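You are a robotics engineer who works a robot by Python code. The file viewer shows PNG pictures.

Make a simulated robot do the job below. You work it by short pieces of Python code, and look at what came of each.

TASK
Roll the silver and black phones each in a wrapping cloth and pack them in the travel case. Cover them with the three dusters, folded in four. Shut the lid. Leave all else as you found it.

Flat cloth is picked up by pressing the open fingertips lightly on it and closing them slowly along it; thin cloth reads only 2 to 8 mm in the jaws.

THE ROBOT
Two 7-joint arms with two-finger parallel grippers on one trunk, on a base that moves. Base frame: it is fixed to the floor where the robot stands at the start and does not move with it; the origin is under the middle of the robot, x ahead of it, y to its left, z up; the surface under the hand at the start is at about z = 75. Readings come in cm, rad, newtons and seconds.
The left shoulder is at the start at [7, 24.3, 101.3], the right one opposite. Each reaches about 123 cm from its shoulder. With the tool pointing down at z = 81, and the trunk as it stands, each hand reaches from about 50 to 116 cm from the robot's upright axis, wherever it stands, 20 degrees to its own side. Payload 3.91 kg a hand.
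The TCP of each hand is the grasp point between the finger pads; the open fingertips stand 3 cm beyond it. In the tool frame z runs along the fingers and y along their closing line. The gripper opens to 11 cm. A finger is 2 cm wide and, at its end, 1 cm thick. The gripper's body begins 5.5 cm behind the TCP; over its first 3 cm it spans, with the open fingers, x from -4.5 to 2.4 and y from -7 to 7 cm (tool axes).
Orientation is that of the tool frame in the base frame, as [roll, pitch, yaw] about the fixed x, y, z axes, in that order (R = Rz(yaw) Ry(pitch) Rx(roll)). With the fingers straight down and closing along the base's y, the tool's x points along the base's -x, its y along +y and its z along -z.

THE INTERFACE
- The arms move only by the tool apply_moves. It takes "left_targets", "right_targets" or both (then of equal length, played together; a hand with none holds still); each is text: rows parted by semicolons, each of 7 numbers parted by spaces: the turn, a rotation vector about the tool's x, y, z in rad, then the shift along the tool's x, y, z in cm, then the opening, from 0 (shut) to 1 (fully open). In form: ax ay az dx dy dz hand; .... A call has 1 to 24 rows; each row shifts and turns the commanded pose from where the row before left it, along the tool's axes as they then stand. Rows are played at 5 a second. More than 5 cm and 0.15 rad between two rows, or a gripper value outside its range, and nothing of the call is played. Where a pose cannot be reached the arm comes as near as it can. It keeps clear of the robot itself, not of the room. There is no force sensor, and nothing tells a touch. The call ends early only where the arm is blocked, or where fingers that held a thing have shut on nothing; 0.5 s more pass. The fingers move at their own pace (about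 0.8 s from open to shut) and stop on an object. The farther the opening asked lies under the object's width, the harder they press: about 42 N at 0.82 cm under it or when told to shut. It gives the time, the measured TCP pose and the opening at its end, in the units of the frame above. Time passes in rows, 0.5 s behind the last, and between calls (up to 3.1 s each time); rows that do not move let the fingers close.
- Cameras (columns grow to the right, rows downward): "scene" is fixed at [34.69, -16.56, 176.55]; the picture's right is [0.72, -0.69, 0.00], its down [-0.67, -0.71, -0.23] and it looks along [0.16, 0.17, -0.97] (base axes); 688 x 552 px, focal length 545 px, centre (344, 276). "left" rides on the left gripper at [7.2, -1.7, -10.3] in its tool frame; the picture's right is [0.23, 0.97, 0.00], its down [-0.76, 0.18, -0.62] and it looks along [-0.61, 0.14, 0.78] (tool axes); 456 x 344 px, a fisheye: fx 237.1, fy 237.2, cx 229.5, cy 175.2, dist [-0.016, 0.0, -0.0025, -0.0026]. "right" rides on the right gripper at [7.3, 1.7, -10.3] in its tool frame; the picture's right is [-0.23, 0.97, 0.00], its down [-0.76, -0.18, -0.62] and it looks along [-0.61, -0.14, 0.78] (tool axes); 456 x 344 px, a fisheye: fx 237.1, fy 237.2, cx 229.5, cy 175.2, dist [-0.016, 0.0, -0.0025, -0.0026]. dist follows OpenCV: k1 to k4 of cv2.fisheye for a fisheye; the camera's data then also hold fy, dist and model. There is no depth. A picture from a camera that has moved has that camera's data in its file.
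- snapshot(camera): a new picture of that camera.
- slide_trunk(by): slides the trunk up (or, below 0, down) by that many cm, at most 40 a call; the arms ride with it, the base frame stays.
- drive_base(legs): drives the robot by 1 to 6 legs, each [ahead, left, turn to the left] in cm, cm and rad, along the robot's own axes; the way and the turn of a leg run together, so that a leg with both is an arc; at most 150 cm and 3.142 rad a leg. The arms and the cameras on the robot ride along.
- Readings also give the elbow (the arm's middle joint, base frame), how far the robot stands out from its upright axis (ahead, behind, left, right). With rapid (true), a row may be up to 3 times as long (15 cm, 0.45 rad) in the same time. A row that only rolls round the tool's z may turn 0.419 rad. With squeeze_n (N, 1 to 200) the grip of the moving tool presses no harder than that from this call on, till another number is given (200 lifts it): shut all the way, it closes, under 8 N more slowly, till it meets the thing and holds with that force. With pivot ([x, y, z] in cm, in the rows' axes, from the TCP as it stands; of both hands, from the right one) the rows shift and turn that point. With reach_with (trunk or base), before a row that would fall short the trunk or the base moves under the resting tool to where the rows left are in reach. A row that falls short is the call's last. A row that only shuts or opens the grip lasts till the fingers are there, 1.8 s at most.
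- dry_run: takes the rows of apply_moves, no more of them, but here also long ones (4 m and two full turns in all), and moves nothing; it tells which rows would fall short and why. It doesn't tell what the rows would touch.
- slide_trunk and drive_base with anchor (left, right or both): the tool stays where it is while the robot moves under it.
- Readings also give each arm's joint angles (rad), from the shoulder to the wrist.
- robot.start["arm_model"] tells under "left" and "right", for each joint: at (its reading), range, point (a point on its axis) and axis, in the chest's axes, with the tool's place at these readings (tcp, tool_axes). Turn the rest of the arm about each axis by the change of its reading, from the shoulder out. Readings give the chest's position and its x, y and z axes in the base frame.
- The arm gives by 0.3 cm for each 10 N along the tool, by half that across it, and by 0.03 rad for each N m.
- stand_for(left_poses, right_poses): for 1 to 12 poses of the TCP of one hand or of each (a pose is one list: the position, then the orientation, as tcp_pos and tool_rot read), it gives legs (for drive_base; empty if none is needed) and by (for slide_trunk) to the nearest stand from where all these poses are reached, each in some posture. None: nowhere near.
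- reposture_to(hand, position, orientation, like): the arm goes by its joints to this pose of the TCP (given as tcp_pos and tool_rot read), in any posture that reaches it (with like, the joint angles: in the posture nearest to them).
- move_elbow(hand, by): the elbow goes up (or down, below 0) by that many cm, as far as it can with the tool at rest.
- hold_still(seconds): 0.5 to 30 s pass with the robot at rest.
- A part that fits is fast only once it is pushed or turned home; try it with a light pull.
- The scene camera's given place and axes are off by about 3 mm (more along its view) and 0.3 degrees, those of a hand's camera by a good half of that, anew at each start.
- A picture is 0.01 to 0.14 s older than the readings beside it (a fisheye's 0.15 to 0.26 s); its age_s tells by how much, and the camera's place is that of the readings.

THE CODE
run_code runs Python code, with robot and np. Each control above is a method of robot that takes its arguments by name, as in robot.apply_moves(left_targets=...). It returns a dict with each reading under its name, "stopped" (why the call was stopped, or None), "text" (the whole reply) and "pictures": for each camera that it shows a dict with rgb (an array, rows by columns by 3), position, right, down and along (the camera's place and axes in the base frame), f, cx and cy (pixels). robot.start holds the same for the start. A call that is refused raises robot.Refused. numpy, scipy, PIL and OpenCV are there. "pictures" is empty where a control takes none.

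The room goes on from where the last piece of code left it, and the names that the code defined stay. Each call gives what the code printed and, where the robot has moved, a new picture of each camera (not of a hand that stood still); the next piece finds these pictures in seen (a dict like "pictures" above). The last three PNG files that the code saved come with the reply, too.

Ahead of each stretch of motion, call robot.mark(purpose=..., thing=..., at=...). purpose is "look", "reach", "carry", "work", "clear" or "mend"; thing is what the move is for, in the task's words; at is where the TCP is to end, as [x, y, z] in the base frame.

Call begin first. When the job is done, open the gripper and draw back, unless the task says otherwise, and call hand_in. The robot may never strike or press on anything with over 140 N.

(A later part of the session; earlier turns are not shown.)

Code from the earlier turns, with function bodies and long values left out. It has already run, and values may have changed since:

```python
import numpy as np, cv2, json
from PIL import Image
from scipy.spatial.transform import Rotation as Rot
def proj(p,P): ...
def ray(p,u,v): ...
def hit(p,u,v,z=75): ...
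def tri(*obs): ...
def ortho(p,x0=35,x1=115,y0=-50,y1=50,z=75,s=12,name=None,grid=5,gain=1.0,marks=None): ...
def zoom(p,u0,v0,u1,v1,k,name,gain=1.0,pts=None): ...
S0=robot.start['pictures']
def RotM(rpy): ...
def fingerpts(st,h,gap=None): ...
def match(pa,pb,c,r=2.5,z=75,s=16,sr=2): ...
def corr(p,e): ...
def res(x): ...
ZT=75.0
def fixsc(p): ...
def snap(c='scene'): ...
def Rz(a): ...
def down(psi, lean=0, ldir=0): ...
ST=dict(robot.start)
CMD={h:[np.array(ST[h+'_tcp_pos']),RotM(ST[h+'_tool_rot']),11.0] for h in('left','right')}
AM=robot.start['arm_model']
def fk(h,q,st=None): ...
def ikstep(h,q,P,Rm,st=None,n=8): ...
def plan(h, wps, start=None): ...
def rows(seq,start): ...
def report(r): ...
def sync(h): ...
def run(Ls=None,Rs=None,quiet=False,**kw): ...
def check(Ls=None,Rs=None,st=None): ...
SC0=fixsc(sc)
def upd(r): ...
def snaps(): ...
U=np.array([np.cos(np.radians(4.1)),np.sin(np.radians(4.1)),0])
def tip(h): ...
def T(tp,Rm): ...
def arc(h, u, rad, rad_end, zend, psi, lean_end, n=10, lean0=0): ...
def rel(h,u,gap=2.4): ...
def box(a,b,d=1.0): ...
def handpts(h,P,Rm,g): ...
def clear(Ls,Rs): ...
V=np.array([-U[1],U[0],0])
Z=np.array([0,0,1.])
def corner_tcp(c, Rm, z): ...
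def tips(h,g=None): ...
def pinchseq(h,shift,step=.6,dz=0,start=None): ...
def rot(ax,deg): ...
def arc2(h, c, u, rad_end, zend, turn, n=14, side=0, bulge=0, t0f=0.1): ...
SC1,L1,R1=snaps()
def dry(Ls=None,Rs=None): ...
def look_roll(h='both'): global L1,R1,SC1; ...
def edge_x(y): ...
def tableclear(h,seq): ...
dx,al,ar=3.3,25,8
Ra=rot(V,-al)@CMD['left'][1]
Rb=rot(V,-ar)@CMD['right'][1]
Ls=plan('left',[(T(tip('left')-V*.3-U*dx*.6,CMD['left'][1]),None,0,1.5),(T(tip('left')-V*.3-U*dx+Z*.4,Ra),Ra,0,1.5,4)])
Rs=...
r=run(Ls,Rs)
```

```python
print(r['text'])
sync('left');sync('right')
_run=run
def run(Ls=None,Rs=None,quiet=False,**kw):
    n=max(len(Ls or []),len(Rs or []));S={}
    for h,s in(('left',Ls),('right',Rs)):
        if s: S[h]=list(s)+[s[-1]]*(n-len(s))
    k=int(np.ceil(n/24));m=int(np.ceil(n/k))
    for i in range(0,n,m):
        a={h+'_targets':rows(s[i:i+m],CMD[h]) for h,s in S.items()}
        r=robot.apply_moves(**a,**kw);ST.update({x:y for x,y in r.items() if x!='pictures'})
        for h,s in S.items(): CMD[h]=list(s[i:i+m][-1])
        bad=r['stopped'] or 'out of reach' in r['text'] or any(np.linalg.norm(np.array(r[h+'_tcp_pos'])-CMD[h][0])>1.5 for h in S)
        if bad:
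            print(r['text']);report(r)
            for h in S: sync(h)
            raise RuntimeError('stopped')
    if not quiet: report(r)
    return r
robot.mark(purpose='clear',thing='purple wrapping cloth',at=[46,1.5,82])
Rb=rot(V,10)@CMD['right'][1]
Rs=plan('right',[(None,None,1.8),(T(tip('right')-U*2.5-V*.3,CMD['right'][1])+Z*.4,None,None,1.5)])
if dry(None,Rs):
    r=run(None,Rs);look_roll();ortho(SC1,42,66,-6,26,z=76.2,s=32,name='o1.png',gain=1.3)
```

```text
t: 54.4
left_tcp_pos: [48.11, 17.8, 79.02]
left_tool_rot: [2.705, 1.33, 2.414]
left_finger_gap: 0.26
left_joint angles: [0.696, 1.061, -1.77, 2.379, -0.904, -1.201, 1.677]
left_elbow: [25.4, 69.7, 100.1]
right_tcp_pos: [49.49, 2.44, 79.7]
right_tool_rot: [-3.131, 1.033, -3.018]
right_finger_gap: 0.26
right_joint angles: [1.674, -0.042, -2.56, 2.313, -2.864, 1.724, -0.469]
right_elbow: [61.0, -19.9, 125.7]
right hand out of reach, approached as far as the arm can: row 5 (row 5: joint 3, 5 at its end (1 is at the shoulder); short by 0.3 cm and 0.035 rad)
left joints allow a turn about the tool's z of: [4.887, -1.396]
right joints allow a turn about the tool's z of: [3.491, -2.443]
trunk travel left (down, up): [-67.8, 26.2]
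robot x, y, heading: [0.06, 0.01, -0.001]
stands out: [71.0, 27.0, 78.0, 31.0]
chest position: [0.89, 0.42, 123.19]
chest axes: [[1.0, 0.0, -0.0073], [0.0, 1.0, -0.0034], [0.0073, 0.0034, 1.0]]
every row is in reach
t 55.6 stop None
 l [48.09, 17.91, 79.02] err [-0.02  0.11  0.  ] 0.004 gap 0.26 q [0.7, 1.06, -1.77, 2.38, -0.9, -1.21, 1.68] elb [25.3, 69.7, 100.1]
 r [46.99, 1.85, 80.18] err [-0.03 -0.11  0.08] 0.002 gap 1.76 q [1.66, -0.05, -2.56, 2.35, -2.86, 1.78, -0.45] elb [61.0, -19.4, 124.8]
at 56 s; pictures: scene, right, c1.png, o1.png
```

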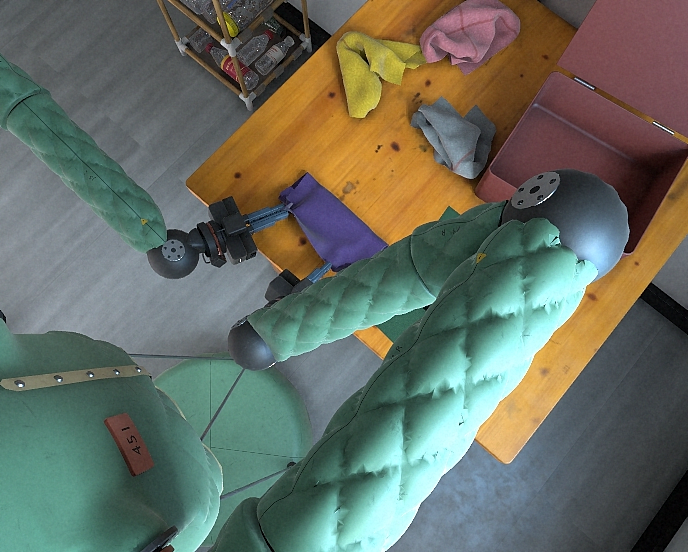

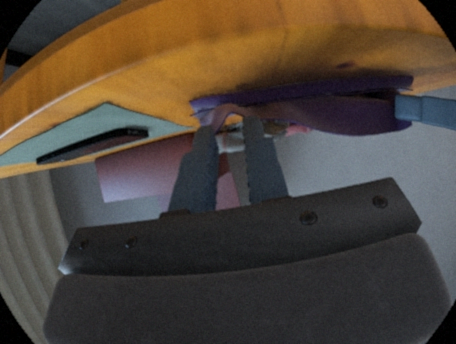

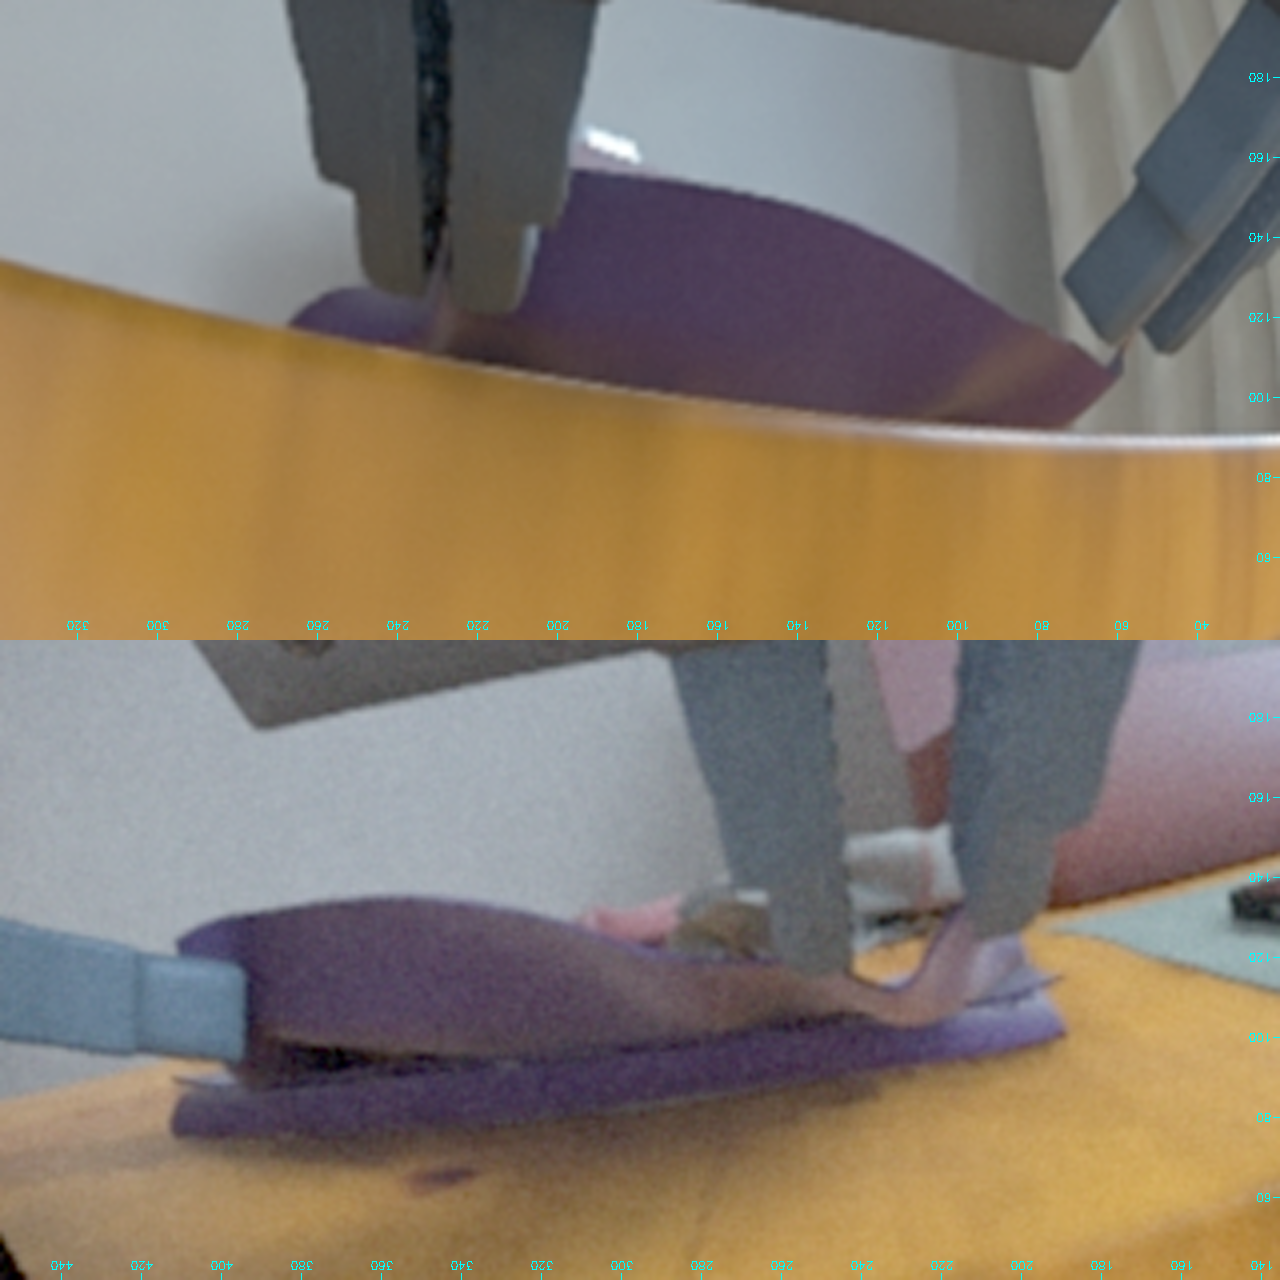

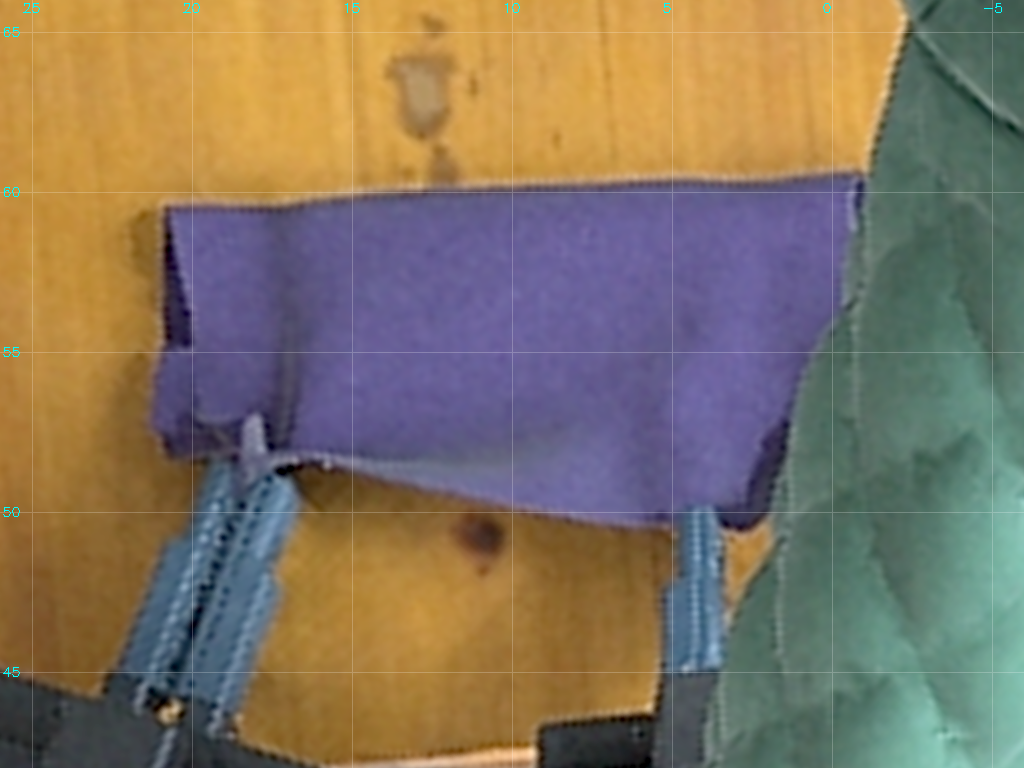

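```python
robot.mark(purpose='clear',thing='purple wrapping cloth',at=[47,14,88])
Rf=down(3.9,48,3.9)
Ls=plan('left',[(None,None,1.8),(CMD['left'][0]-U*2.6+Z*.3,None,None,1.5),(CMD['left'][0]-U*3+Z*4,None,None,3),([47,8,88],Rf,3.9,4)])
Rs=plan('right',[(None,None,None),(CMD['right'][0]+[-1,-1,2.5],rot(V,8)@CMD['right'][1],None,1.5),([52,-24,97],down(3.9,30,20),3.9,4)])
clear(Ls,Rs);print(tableclear('left',Ls));check(Ls,Rs)
if dry(Ls,Rs):
    r=run(Ls,Rs)
    SC1,L1,R1=snaps();ortho(SC1,42,82,-32,26,z=75.5,s=22,name='o1.png',gain=1.3)
```

```text
hand-hand 6.2 at 0 of 11 min z [70.9 76.2]
2.21
left 10 margin [ 1.82  1.09  0.78 -0.03  1.94  0.11  1.32] end [ 0.74  0.68 -1.46  2.53 -0.03 -1.89  1.52] elbow [37. 56. 91.]
right 11 margin [ 0.52  0.35 -0.42 -0.07 -0.    0.25  2.2 ] end [ 2.45  0.58 -2.98  2.55 -2.77  0.59 -0.81] elbow [ 39. -53. 156.]
left hand would fall short: row 7, 8, 9, 10 (row 7: joint 4 at its end (1 is at the shoulder); short by 2.1 cm and 0.122 rad; the last pose is in reach with the trunk moved by -50.0 cm; with reach_with the robot looks for a place from which the rows are in reach)
right hand would fall short: row 6, 7, 8, 9, 10, 11 (row 6: joint 3, 4 at its end (1 is at the shoulder); short by 3.3 cm and 0.052 rad; the last pose is in reach with the trunk moved by 10.0 cm; with reach_with the robot looks for a place from which the rows are in reach)
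at 56 s; pictures: scene
```

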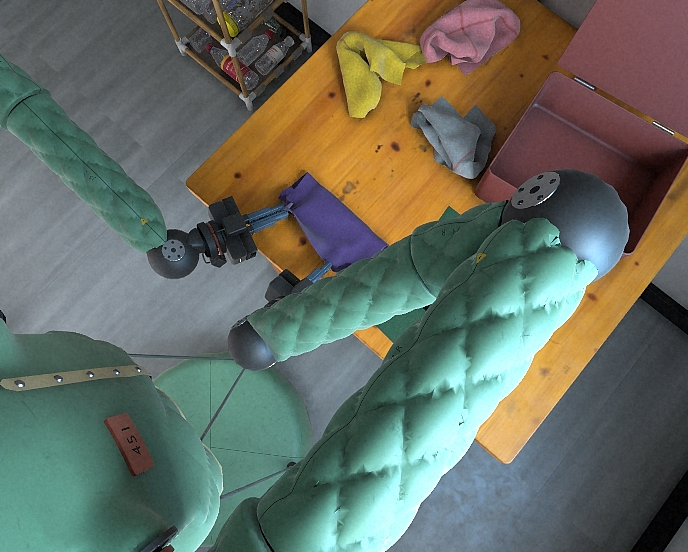

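```python
def shifted(dx,dy,dz):
    s=dict(ST);s['chest position']=list(np.array(ST['chest position'])+[dx,dy,dz]);return s
def sim(h,poses,q0,st,verbose=True):
    q=np.array(q0,float);rg=np.array(AM[h]['range']);p,r_,_,_=fk(h,q,st);Q=[];el=[]
    seq=plan(h,[(a,b,0) for a,b in poses],start=(p,r_,0));first=len(plan(h,[(poses[0][0],poses[0][1],0)],start=(p,r_,0)))
    for P,Rm,_ in seq: q=ikstep(h,q,P,Rm,st,3);Q.append(q);el.append(fk(h,q,st)[2][3][2])
    Q=np.array(Q[first-1:]);print('  ',h,'margin',np.minimum(Q-rg[:,0],rg[:,1]-Q).min(0).round(2),'elbow z',round(min(el)))
    return Q
qn=[1.3,.9,-1.7,2.1,1.2,-1.35,1.0]
def gp(y):
    o=[]
    for tp,le,ld in[([49,y,79],48,4),([49,y,76],48,4),([44,y,77],48,4),([52,y,84],0,4),([58,y,78.3],55,184),([70,y,76],30,184),([60,y,85],20,4),([51.5,y,78.3],72,4),([48,y,79],72,4)]:
        Rm=down(3.9,le,ld);o.append((T(tp,Rm),Rm))
    return o
for d in[(-8,0,0),(-8,-8,0),(-12,-8,0),(-5,-8,8)]:
    print(d);sim('left',gp(-9),qn,shifted(*d));sim('right',gp(-22),qn,shifted(*d))
```

```text
(-8, 0, 0)
   left margin [1.75 0.55 0.52 0.34 1.   0.01 1.02] elbow z 95
   right margin [1.6  1.   0.72 0.07 0.84 0.08 1.15] elbow z 104
(-8, -8, 0)
   left margin [1.73 0.69 0.53 0.23 0.92 0.06 1.05] elbow z 98
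   right margin [1.63 0.9  0.66 0.09 0.84 0.08 1.18] elbow z 101
(-12, -8, 0)
   left margin [1.69 0.63 0.55 0.29 0.92 0.03 1.05] elbow z 99
   right margin [1.6  0.84 0.69 0.15 0.85 0.04 1.17] elbow z 102
(-5, -8, 8)
   left margin [1.82 0.69 0.49 0.31 0.99 0.09 1.01] elbow z 100
   right margin [1.72 0.89 0.62 0.18 0.91 0.16 1.1 ] elbow z 104
at 56 s; pictures: none, as the robot has not moved
```

```python
robot.mark(purpose='clear',thing='purple wrapping cloth',at=[37.5,12,85])
Ls=plan('left',[(None,None,1.8),(CMD['left'][0]-U*2.4+Z*.5,None,None,1.3)])
r=run(Ls,None)
def base(legs,**kw):
    r=robot.drive_base(legs=legs,**kw);ST.update({x:y for x,y in r.items() if x!='pictures'})
    sync('left');sync('right');print(r['stopped'],r['robot x, y, heading']);report(r);return r
def trunk(by,**kw):
    r=robot.slide_trunk(by=by,**kw);ST.update({x:y for x,y in r.items() if x!='pictures'})
    sync('left');sync('right');print(r['stopped'],r['chest position']);report(r);return r
robot.mark(purpose='reach',thing='near corners of the green wrapping cloth',at=[46.5,-8,78])
r=base([[-8,-6,0]]);r=trunk(6)
SC1,L1,R1=snaps();ortho(SC1,42,82,-32,26,z=75.5,s=22,name='o1.png',gain=1.3)
```

```text
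t 57.1 stop None
 l [45.71, 17.65, 79.56] err [-0.01  0.02  0.04] 0.008 gap 1.76 q [0.68, 1.06, -1.8, 2.41, -0.94, -1.24, 1.66] elb [24.8, 69.8, 99.9]
 r [47.06, 1.83, 80.15] err [ 0.04 -0.13  0.05] 0.002 gap 1.76 q [1.66, -0.05, -2.56, 2.35, -2.86, 1.78, -0.45] elb [61.0, -19.4, 124.8]
None [-8.4, -5.89, 0.005]
t 59.1 stop None
 l [37.69, 11.47, 79.52] err [0. 0. 0.] 0.000 gap 1.76 q [0.68, 1.06, -1.8, 2.41, -0.94, -1.24, 1.66] elb [16.69, 63.6, 99.9]
 r [39.05, -4.36, 80.14] err [0. 0. 0.] 0.000 gap 1.76 q [1.66, -0.05, -2.56, 2.35, -2.86, 1.78, -0.45] elb [53.0, -25.6, 124.8]
None [-7.07, -5.76, 129.24]
t 60.4 stop None
 l [37.74, 11.48, 85.47] err [0. 0. 0.] 0.000 gap 1.76 q [0.68, 1.06, -1.8, 2.41, -0.94, -1.24, 1.66] elb [16.8, 63.6, 105.9]
 r [39.11, -4.37, 86.08] err [0. 0. 0.] 0.000 gap 1.76 q [1.66, -0.05, -2.56, 2.35, -2.86, 1.78, -0.45] elb [53.0, -25.6, 130.7]
at 60 s; pictures: scene, right, left, o1.png
```

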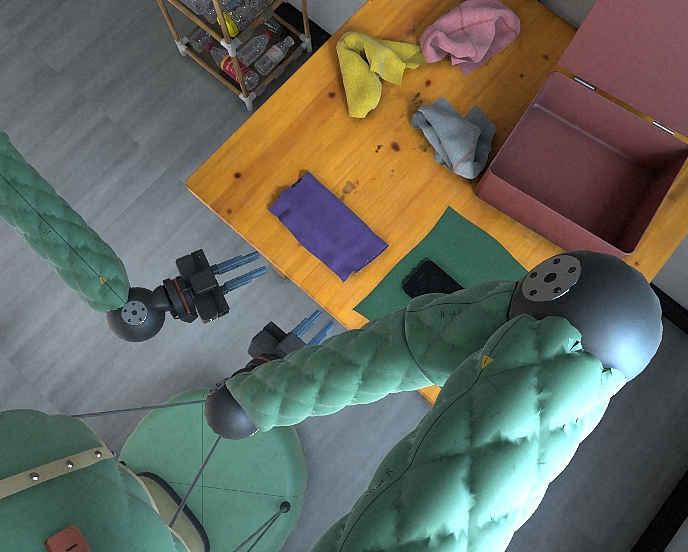

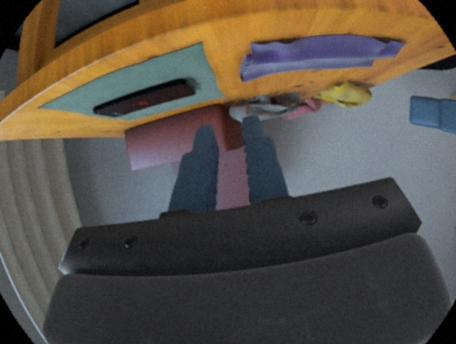

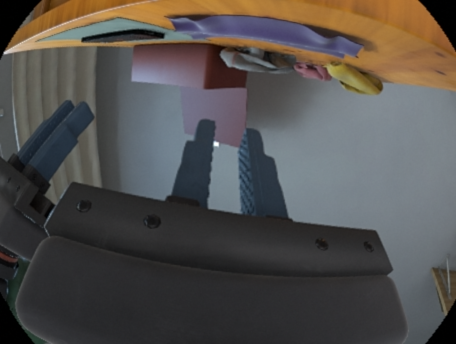

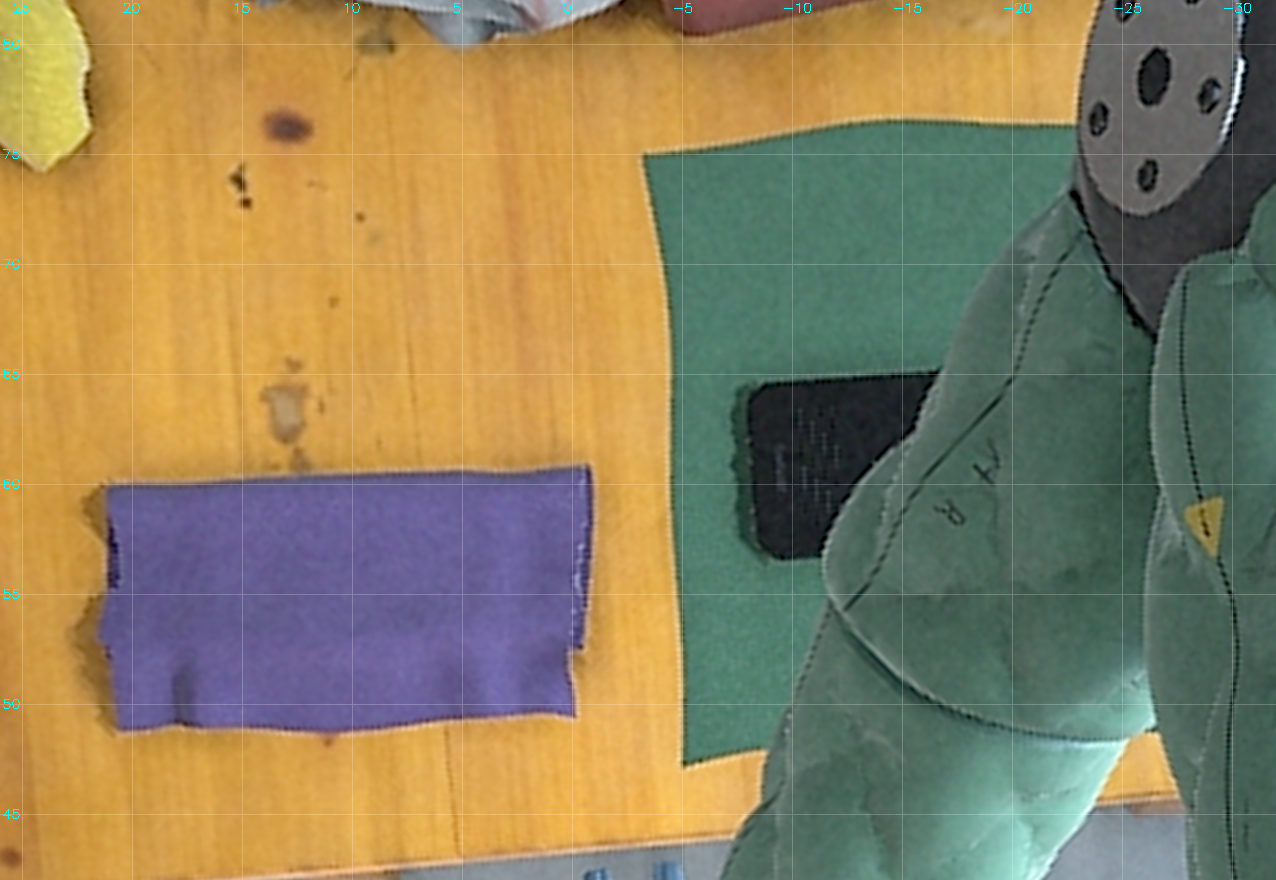

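```python
LIDPICS=[L1,R1]
Rf=down(3.9,48,3.9)
def solve(h,P,Rm,q0):
    p,r_,_,_=fk(h,q0);q=np.array(q0,float)
    for a,b,_ in plan(h,[(P,Rm,0)],start=(p,r_,0)): q=ikstep(h,q,a,b,None,3)
    return q
q0=np.array(ST['right_joint angles'])
for P,Rm in[([47,-24,88],Rf),([47,-24,93],Rf),([50,-24,92],down(3.9,30,3.9))]:
    q1=solve('right',np.array(P,float),Rm,qn);print(P,q1.round(2))
    seq=[fk('right',q0+(q1-q0)*t)[:2]+(2,) for t in np.linspace(0,1,13)]
    print(np.array([s[0] for s in seq]).round().astype(int).tolist(),tableclear('right',seq));clear(None,seq)
```

```text
[47, -24, 88] [ 1.05  0.99 -1.77  2.4   0.04 -1.35  1.63]
[[39, -4, 87], [34, -6, 82], [28, -7, 79], [21, -6, 79], [16, -3, 82], [14, 1, 86], [16, 4, 91], [22, 6, 95], [29, 6, 97], [37, 2, 97], [44, -5, 95], [47, -14, 91], [47, -24, 88]] 8.74
hand-hand 2.9 at 7 of 13 min z [77.34 75.83]
[47, -24, 93] [ 1.12  1.01 -1.74  2.47  0.13 -1.39  1.6 ]
[[39, -4, 87], [34, -7, 82], [27, -7, 80], [21, -6, 80], [16, -3, 84], [14, 1, 89], [16, 4, 94], [22, 6, 98], [30, 5, 101], [38, 2, 101], [44, -5, 99], [47, -14, 96], [47, -24, 93]] 8.94
hand-hand 4.5 at 5 of 13 min z [77.34 76.47]
[50, -24, 92] [ 1.22  0.98 -1.7   2.36  0.6  -1.33  1.47]
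[[39, -4, 87], [34, -7, 82], [28, -8, 80], [22, -7, 81], [18, -3, 84], [17, 1, 89], [20, 5, 94], [27, 8, 98], [36, 6, 100], [44, 2, 100], [49, -6, 97], [52, -15, 94], [50, -24, 92]] 8.53
hand-hand 3.2 at 4 of 13 min z [77.34 76.81]
at 60 s; pictures: none, as the robot has not moved
```

```python
for Pm,Rm_ in[([52,-26,92],down(35,55,35)),([52,-24,92],down(50,60,55))]:
    Rs=plan('right',[(Pm,Rm_,3.9,4.5)]);check(None,Rs);dry(None,Rs)
    q=q0.copy()
    for a,b,_ in Rs: q=ikstep('right',q,a,b,None,3)
    q1=solve('right',np.array([48,-24,89.]),Rf,qn)
    seq=[fk('right',q+(q1-q)*t)[:2]+(2,) for t in np.linspace(0,1,13)]
    print(np.array([s[0] for s in seq]).round().astype(int).tolist(),tableclear('right',seq));clear(None,seq)
```

```text
right 6 margin [ 0.89  0.41 -0.54  0.11 -0.91  0.36  2.54] end [ 2.08  0.28 -3.11  2.32 -3.77  1.04 -0.35] elbow [ 46. -45. 151.]
right hand would fall short: row 1, 2, 3, 4, 5, 6 (row 1: joint 3, 5 at its end (1 is at the shoulder); short by 4.1 cm and 0.087 rad; another posture of the arm reaches the last pose; with reach_with the robot looks for a place from which the rows are in reach)
[[52, -26, 92], [48, -25, 86], [42, -23, 82], [35, -20, 80], [30, -15, 82], [27, -9, 85], [27, -4, 90], [31, -2, 95], [37, -2, 98], [43, -5, 98], [47, -10, 96], [49, -17, 93], [48, -24, 89]] 4.41
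hand-hand 6.2 at 7 of 13 min z [77.34 76.64]
right 6 margin [ 0.9   0.4  -0.59  0.12 -1.34  0.38  2.55] end [ 2.06  0.27 -3.15  2.24 -4.2   1.02 -0.16] elbow [ 47. -44. 151.]
right hand would fall short: row 1, 2, 3, 4, 5, 6 (row 1: joint 3, 5 at its end (1 is at the shoulder); short by 3.9 cm and 0.14 rad; another posture of the arm reaches the last pose; with reach_with the robot looks for a place from which the rows are in reach)
[[52, -24, 92], [50, -24, 86], [45, -23, 81], [39, -20, 79], [33, -16, 79], [29, -10, 83], [28, -5, 88], [31, -2, 93], [37, -2, 97], [43, -5, 98], [48, -10, 96], [50, -17, 93], [48, -24, 89]] 2.4
hand-hand 6.3 at 7 of 13 min z [77.34 75.02]
at 60 s; pictures: scene
```

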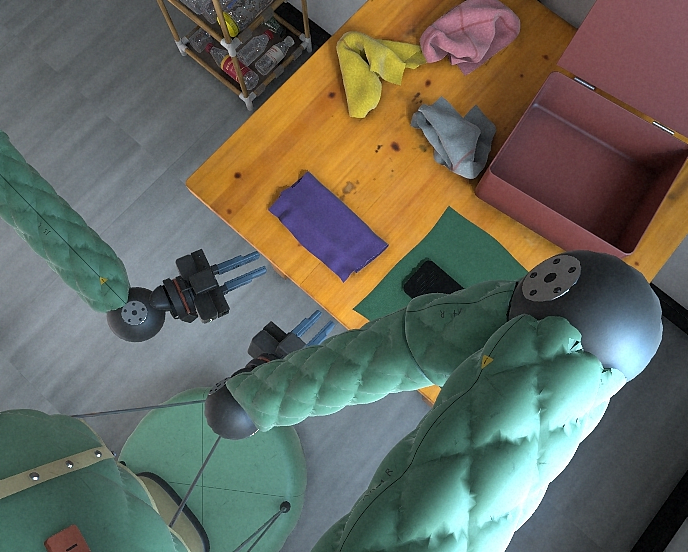

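```python
for Pm,Rm_ in[([52,-14,92],down(4,15,60)),([52,-16,94],down(4,30,90)),([54,-20,95],down(10,40,90))]:
    Rs=plan('right',[([43,-5,88],down(4,38,5),3,4.5),(Pm,Rm_,3.9,4.5)]);check(None,Rs);dry(None,Rs);clear(None,Rs)
    q=q0.copy()
    for a,b,_ in Rs: q=ikstep('right',q,a,b,None,3)
    q1=solve('right',np.array([48,-24,90.]),Rf,qn)
    seq=[fk('right',q+(q1-q)*t)[:2]+(2,) for t in np.linspace(0,1,13)]
    print(np.array([s[0] for s in seq]).round().astype(int).tolist(),tableclear('right',seq));clear(None,seq)
```

```text
right 7 margin [ 0.84  0.41 -0.16  0.17  0.07  0.41  1.8 ] end [ 2.13  0.24 -2.72  2.17 -2.01  0.28 -1.2 ] elbow [ 46. -41. 155.]
every row is in reach
hand-hand 6.7 at 0 of 7 min z [77.34 84.09]
[[52, -14, 92], [47, -9, 91], [43, -4, 92], [41, -1, 94], [41, 2, 96], [42, 3, 99], [44, 2, 100], [47, 0, 101], [49, -3, 100], [51, -8, 98], [51, -13, 96], [50, -18, 93], [48, -24, 90]] 12.25
hand-hand 8.5 at 4 of 13 min z [77.34 87.25]
right 9 margin [ 0.8   0.41 -0.28  0.17  0.07  0.41  2.  ] end [ 2.17  0.3  -2.84  2.14 -2.27 -0.15 -1.  ] elbow [ 44. -45. 156.]
every row is in reach
hand-hand 6.7 at 0 of 9 min z [77.34 84.09]
[[52, -16, 94], [48, -11, 94], [45, -6, 95], [44, -3, 97], [44, -1, 99], [46, 0, 101], [48, -1, 102], [50, -3, 102], [51, -6, 100], [52, -10, 98], [52, -15, 96], [51, -19, 93], [48, -24, 90]] 12.25
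hand-hand 13.0 at 3 of 13 min z [77.34 87.25]
right 10 margin [ 0.84  0.41 -0.24  0.17  0.07  0.41  2.09] end [ 2.13  0.52 -2.81  2.09 -2.62 -0.26 -0.91] elbow [ 41. -56. 152.]
every row is in reach
hand-hand 6.7 at 0 of 10 min z [77.34 84.09]
[[54, -20, 95], [51, -15, 95], [48, -11, 97], [47, -8, 99], [48, -6, 101], [49, -5, 103], [51, -6, 104], [52, -8, 103], [54, -11, 102], [54, -14, 99], [53, -17, 96], [51, -21, 93], [48, -24, 90]] 12.25
hand-hand 18.6 at 3 of 13 min z [77.34 87.25]
at 60 s; pictures: scene
```

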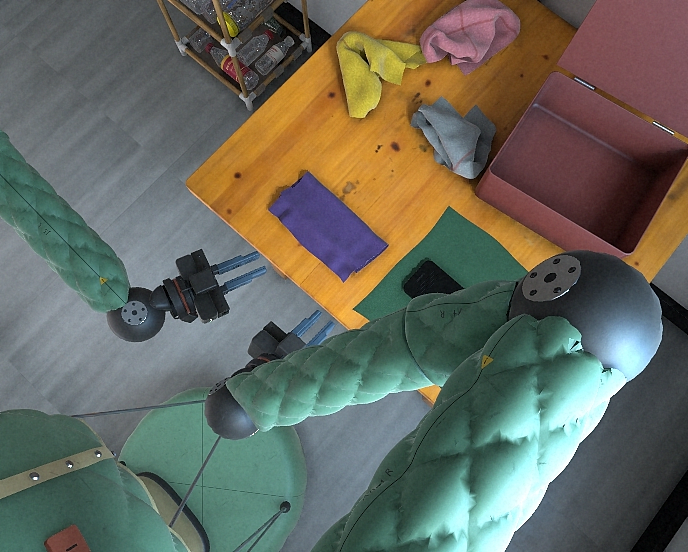

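```python
robot.mark(purpose='reach',thing='near corners of the green wrapping cloth',at=[47,-24,86])
Rs=plan('right',[([43,-5,88],down(4,38,5),3,4.5),([52,-15,92],down(4,15,60),3.9,4.5)])
r=run(None,Rs)
def rpy(Rm): return Rot.from_matrix(Rm).as_euler('xyz').tolist()
def repost(h,P,Rm,like):
    r=robot.reposture_to(hand=h,position=list(map(float,P)),orientation=rpy(Rm),like=list(map(float,like)))
    ST.update({x:y for x,y in r.items() if x!='pictures'});sync(h);print(r['stopped']);report(r);return r
Pq=np.array([47,-24,86.]);q1=solve('right',Pq,Rf,qn)
r=repost('right',Pq,Rf,q1)
```

```text
t 62.7 stop None
 l [37.72, 11.46, 85.52] err [-0.02 -0.02  0.05] 0.001 gap 1.76 q [0.68, 1.07, -1.8, 2.41, -0.94, -1.24, 1.67] elb [16.7, 63.7, 106.1]
 r [51.99, -14.99, 92.09] err [-0.01  0.01  0.09] 0.004 gap 3.96 q [1.88, 0.61, -2.36, 2.19, -1.91, 0.71, -1.55] elb [43.5, -59.1, 141.0]
None
t 67.7 stop None
 l [37.71, 11.41, 85.53] err [-0.03 -0.07  0.06] 0.003 gap 1.76 q [0.68, 1.07, -1.8, 2.41, -0.94, -1.24, 1.67] elb [16.7, 63.7, 106.0]
 r [47.05, -24.02, 85.97] err [0. 0. 0.] 0.000 gap 3.96 q [0.94, 0.98, -1.69, 2.39, -0.0, -1.35, 1.59] elb [25.4, -73.4, 109.4]
at 68 s; pictures: scene, right
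```

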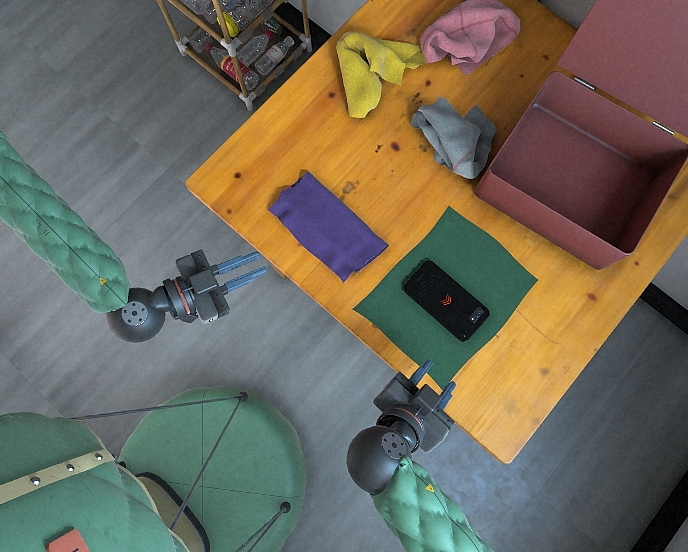

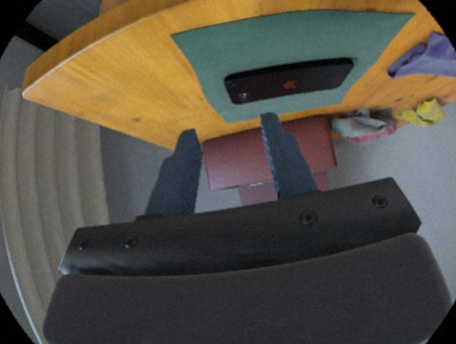

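```python
U=np.array([np.cos(np.radians(3.9)),np.sin(np.radians(3.9)),0]);V=np.array([-U[1],U[0],0])
pl=corner_tcp([48.6,-7.7],Rf,75.15);pr=corner_tcp([49.6,-24.1],Rf,75.15)
Ls=plan('left',[(pl+[-1,2,4],Rf,3.9,4.5),(pl+Z*1.5,None,None,3)])
Rs=plan('right',[(pr+Z*1.5,Rf,3.9,3,len(Ls))])
clear(Ls,Rs);print(tableclear('left',Ls),tableclear('right',Rs));check(Ls,Rs)
def look_tips(cl,cr,r_=9,s=34,z=75.1):
    global SC1,L1,R1
    SC1,L1,R1=snaps()
    a=ortho(L1,cl[0]-r_,cl[0]+r_,cl[1]-r_,cl[1]+r_,z=z,s=s,marks=tips('left'),gain=1.4);b=ortho(R1,cr[0]-r_,cr[0]+r_,cr[1]-r_,cr[1]+r_,z=z,s=s,gain=1.5,marks=tips('right'))
    Image.fromarray(np.hstack([a,b])).save('c1.png')
if dry(Ls,Rs):
    r=run(Ls,Rs,squeeze_n=30);look_tips((52,-9),(52,-23))
```

```text
hand-hand 5.2 at 6 of 7 min z [76.61 76.61]
1.61 1.61
left 7 margin [1.84 0.91 0.82 0.13 2.13 0.32 1.39] end [ 0.69  0.51 -1.52  2.13 -0.12 -1.66  1.57] elbow [30. 41. 92.]
right 7 margin [2.03 1.35 0.85 0.16 2.78 0.68 1.37] end [ 0.88  0.95 -1.72  2.26 -0.08 -1.26  1.63] elbow [ 25. -72. 107.]
every row is in reach
t 70.2 stop None
 l [47.01, -7.81, 79.35] err [ 0.   -0.   -0.01] 0.001 gap 3.85 q [0.68, 0.51, -1.52, 2.14, -0.14, -1.67, 1.56] elb [29.9, 41.4, 91.5]
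 r [47.97, -24.18, 79.41] err [-0.04  0.03  0.05] 0.003 gap 3.96 q [0.88, 0.95, -1.72, 2.27, -0.09, -1.28, 1.63] elb [25.2, -72.3, 106.9]
at 70 s; pictures: scene, right, left, c1.png
```

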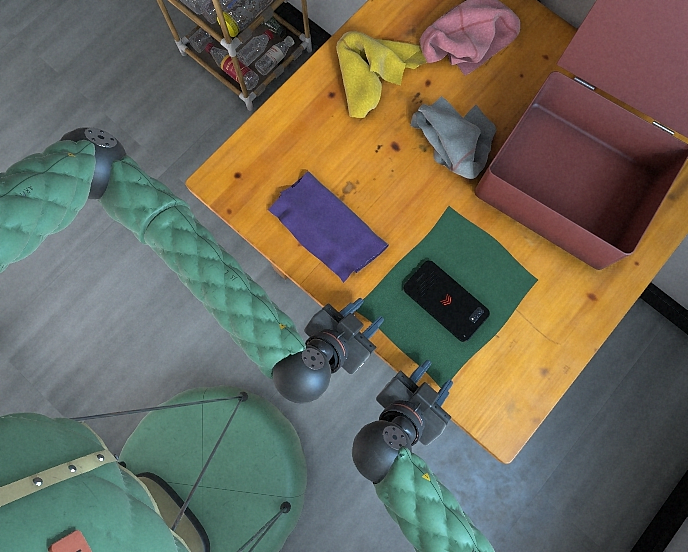

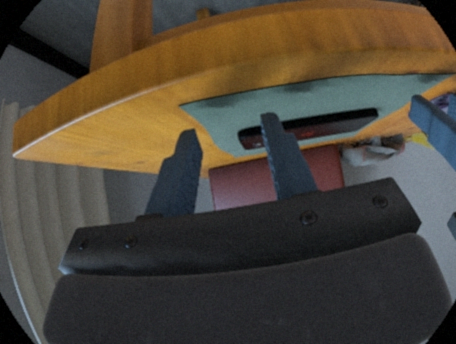

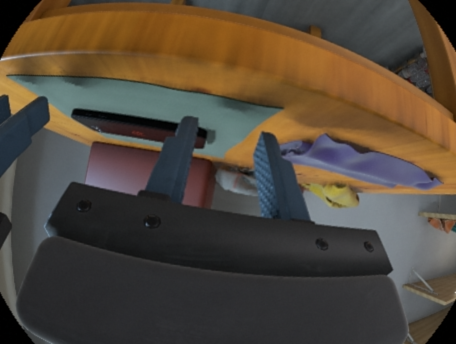

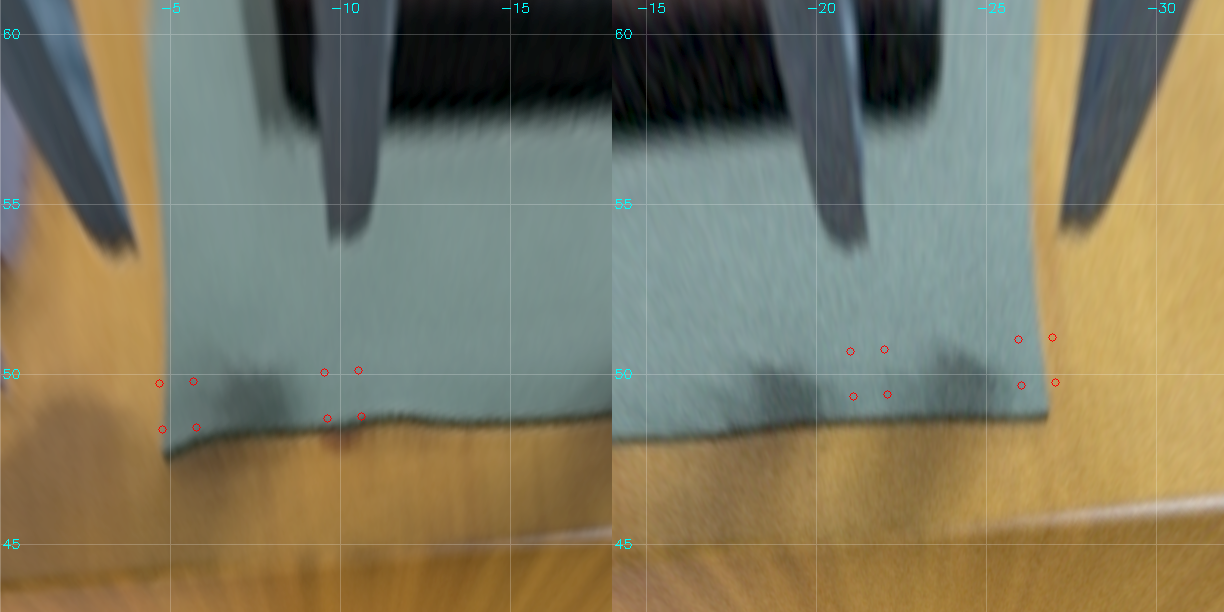

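```python
print('rack leg',hit(SC0,248,109,0), tri((SC0,230,46),(S0['left'],388,103)))
pl2=pl+[.4,-.05,-.15];pr2=pr+[0,.15,-.2]
Ls=plan('left',[(pl2+Z*.5,None,None,2),(pl2,None,None,.6)]);Rs=plan('right',[(pr2+Z*.5,None,None,2),(pr2,None,None,.6)])
r=run(Ls,Rs)
```

```text
rack leg [79.46848914 81.47766016  0.        ] (array([81.55280548, 84.08271281, 30.30385222]), [np.float64(0.31), np.float64(0.31)])
t 71.4 stop None
 l [47.36, -7.83, 77.9] err [-0.05  0.03  0.19] 0.003 gap 3.85 q [0.68, 0.51, -1.53, 2.12, -0.15, -1.64, 1.58] elb [29.8, 41.3, 91.4]
 r [47.98, -24.02, 77.89] err [-0.03  0.04  0.23] 0.006 gap 3.85 q [0.86, 0.94, -1.72, 2.25, -0.12, -1.26, 1.65] elb [25.1, -71.9, 106.1]
at 71 s; pictures: scene, right, left
```

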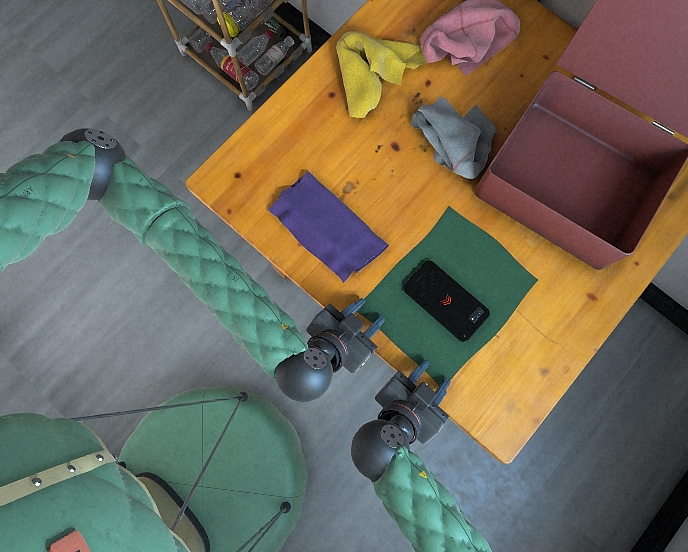

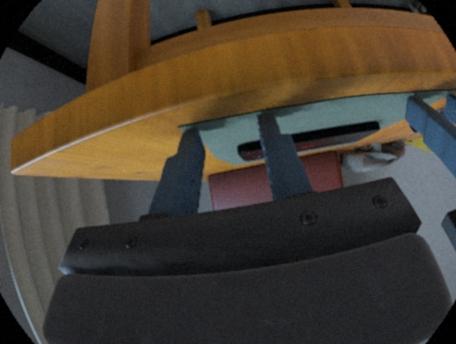

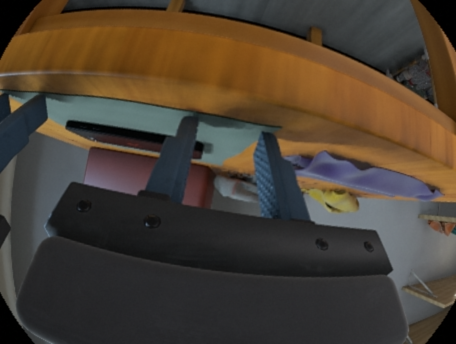

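```python
robot.mark(purpose='work',thing='roll the black phone in the green wrapping cloth: first flap',at=[60,-10,80])
Ls=pinchseq('left',-V*1.35);Rs=pinchseq('right',V*1.35);clear(Ls,Rs)
r=run(Ls,Rs);look_roll();ortho(SC1,42,82,-32,4,z=75.5,s=22,name='o1.png',gain=1.3)
```

```text
hand-hand 2.4 at 5 of 7 min z [74.96 74.91]
t 73.7 stop None
 l [47.47, -9.22, 77.91] err [-0.03 -0.01  0.2 ] 0.004 gap 0.22 q [0.68, 0.48, -1.52, 2.1, -0.15, -1.66, 1.57] elb [30.1, 39.9, 90.7]
 r [47.88, -22.69, 77.88] err [-0.04  0.02  0.22] 0.009 gap 0.2 q [0.86, 0.91, -1.73, 2.25, -0.12, -1.29, 1.65] elb [26.1, -70.9, 105.4]
at 74 s; pictures: scene, right, left, c1.png, o1.png
```

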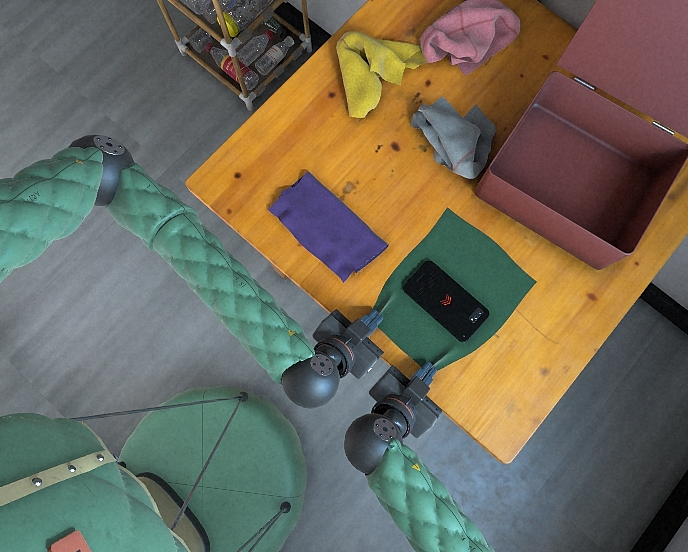

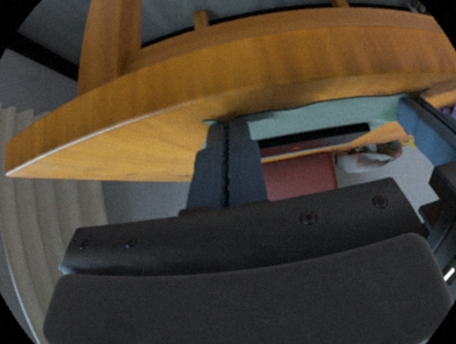

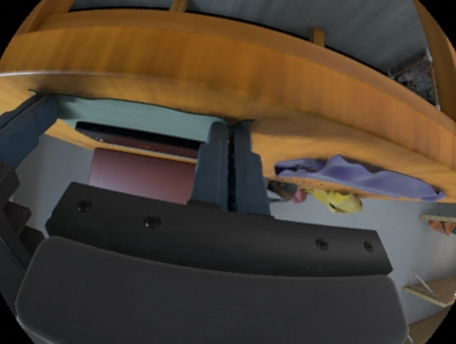

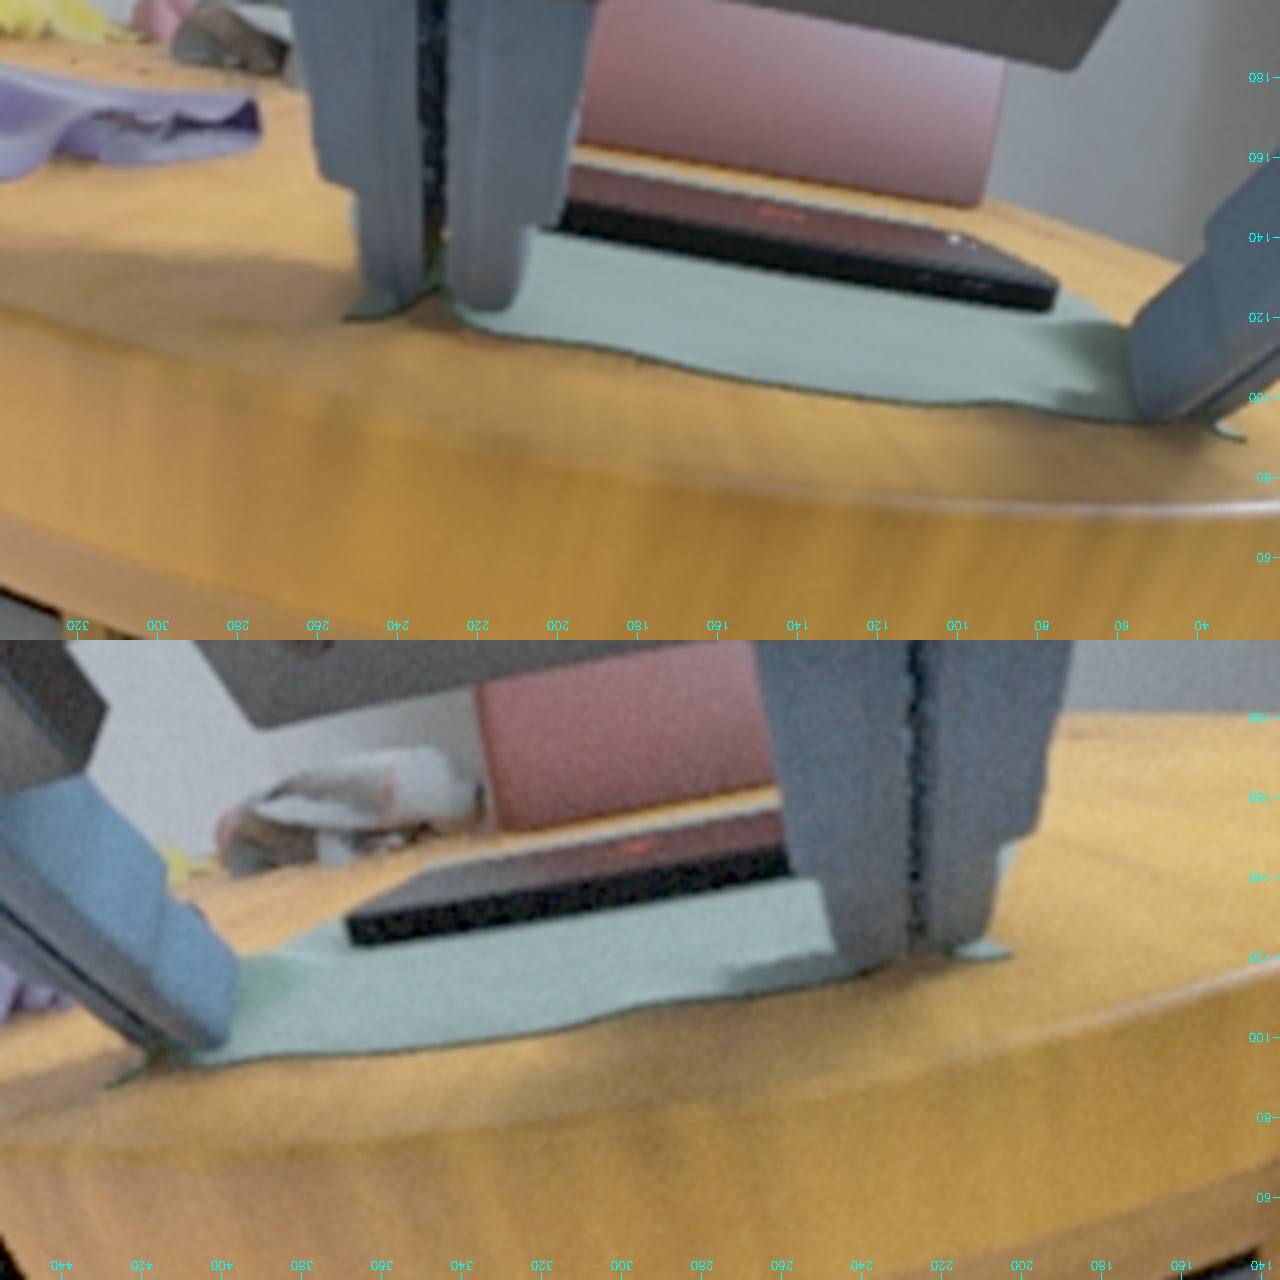

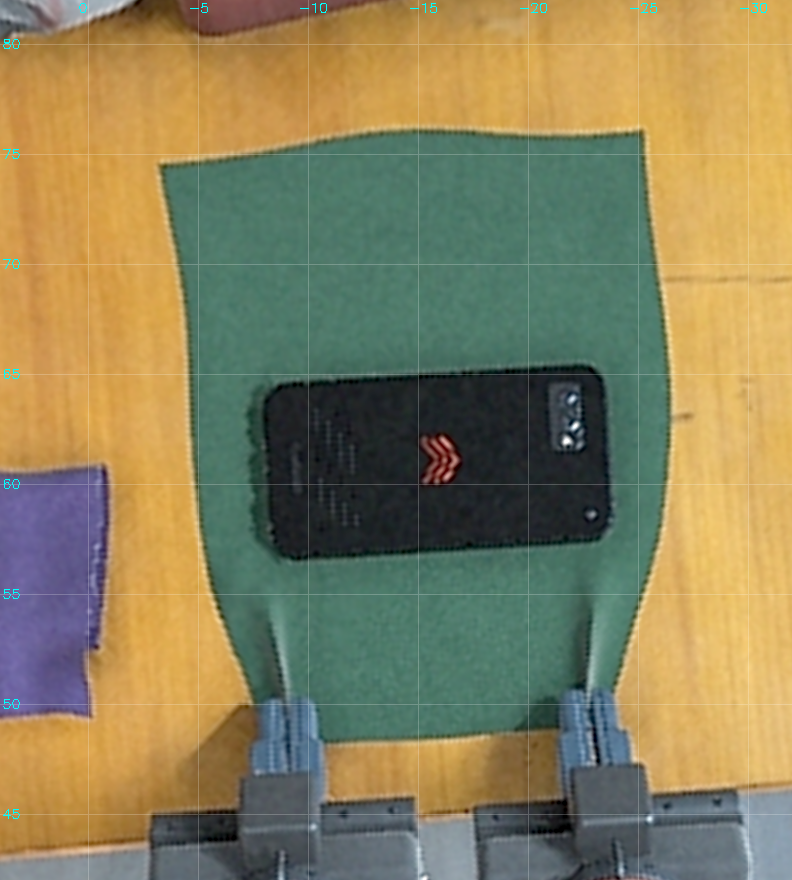

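```python
def with_start(h,s,f,*a,**k):
    old=CMD[h];CMD[h]=list(s)
    try: return f(h,*a,**k)
    finally: CMD[h]=old
Ls=plan('left',[(CMD['left'][0]-U*1+Z*.8,None,0,1.5),(CMD['left'][0]-U*5.5+Z*1.3+V*.15,None,0,1.5)])
Rs=plan('right',[(CMD['right'][0]-U*1+Z*.8,None,0,1.5),(CMD['right'][0]-U*5.5+Z*1.3-V*.15,None,0,1.5)])
c=np.array([57.0,-16,75.5])-U*5.5
Ls+=with_start('left',Ls[-1],arc2,c,U,6.1,78.4,103,n=15,side=.3,bulge=-.1,t0f=0)
Rs+=with_start('right',Rs[-1],arc2,c,U,6.4,78.4,103,n=15,side=-.3,bulge=-.1,t0f=0)
print(Ls[-1][0],Ls[-1][1][:,2],Rs[-1][0])
# case model
CA=np.radians(11.7);CU=np.array([np.cos(CA),np.sin(CA),0]);CV=np.array([-CU[1],CU[0],0]);C0=np.array([80.3,-4.2,75.])
def caseclear(h,seq):
    m=99
    for s in seq:
        P=handpts(h,*s)-C0;a=P@CU;b=-(P@CV);z=P[:,2]
        d=np.sqrt(np.maximum(0,np.maximum(-a,a-24.5))**2+np.maximum(0,np.maximum(-b,b-28.7))**2+np.maximum(0,z-11)**2);m=min(m,d.min())
    return round(m,2)
clear(Ls,Rs);print(tableclear('left',Ls),caseclear('left',Ls),caseclear('right',Rs));check(Ls,Rs);dry(Ls,Rs)
```

```text
[59.5147543  -7.93526495 80.12072931] [-0.81725512 -0.05571486 -0.57357644] [ 60.79370385 -22.28480084  80.12072931]
hand-hand 2.4 at 0 of 20 min z [75.76 75.71]
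0.76 2.01 3.31
left 20 margin [ 1.79  0.6   1.01  0.32  1.33 -0.18  1.42] end [ 0.75  0.2  -0.95  1.25  1.53 -2.18  1.12] elbow [37. 26. 92.]
right 20 margin [1.79 0.92 0.81 0.17 0.94 0.07 1.34] end [ 1.13  0.52 -1.61  1.31  1.92 -1.94  0.8 ] elbow [ 43. -54. 108.]
every row is in reach
at 74 s; pictures: scene
```

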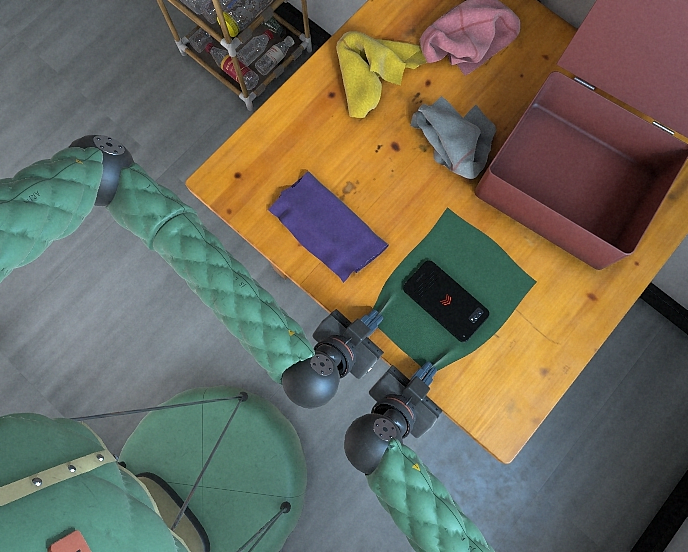

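```python
r=run(Ls,Rs,squeeze_n=15)
SC1,L1,R1=snaps()
Image.fromarray(np.vstack([zoom(L1,20,20,340,200,4,None,1.7),zoom(R1,136,20,456,200,4,None,1.7)])).save('c1.png')
ortho(SC1,42,78,-32,4,z=76.3,s=26,name='o1.png',gain=1.4)
```

```text
t 78.2 stop None
 l [59.55, -7.97, 80.23] err [ 0.04 -0.03  0.11] 0.004 gap 0.22 q [1.06, 0.33, -1.49, 1.3, 1.96, -1.83, 1.09] elb [44.8, 32.2, 104.1]
 r [60.83, -22.16, 80.2] err [0.04 0.12 0.08] 0.009 gap 0.22 q [1.19, 0.54, -1.7, 1.36, 1.99, -1.88, 0.81] elb [43.8, -55.0, 111.1]
at 78 s; pictures: scene, right, left, c1.png, o1.png
```

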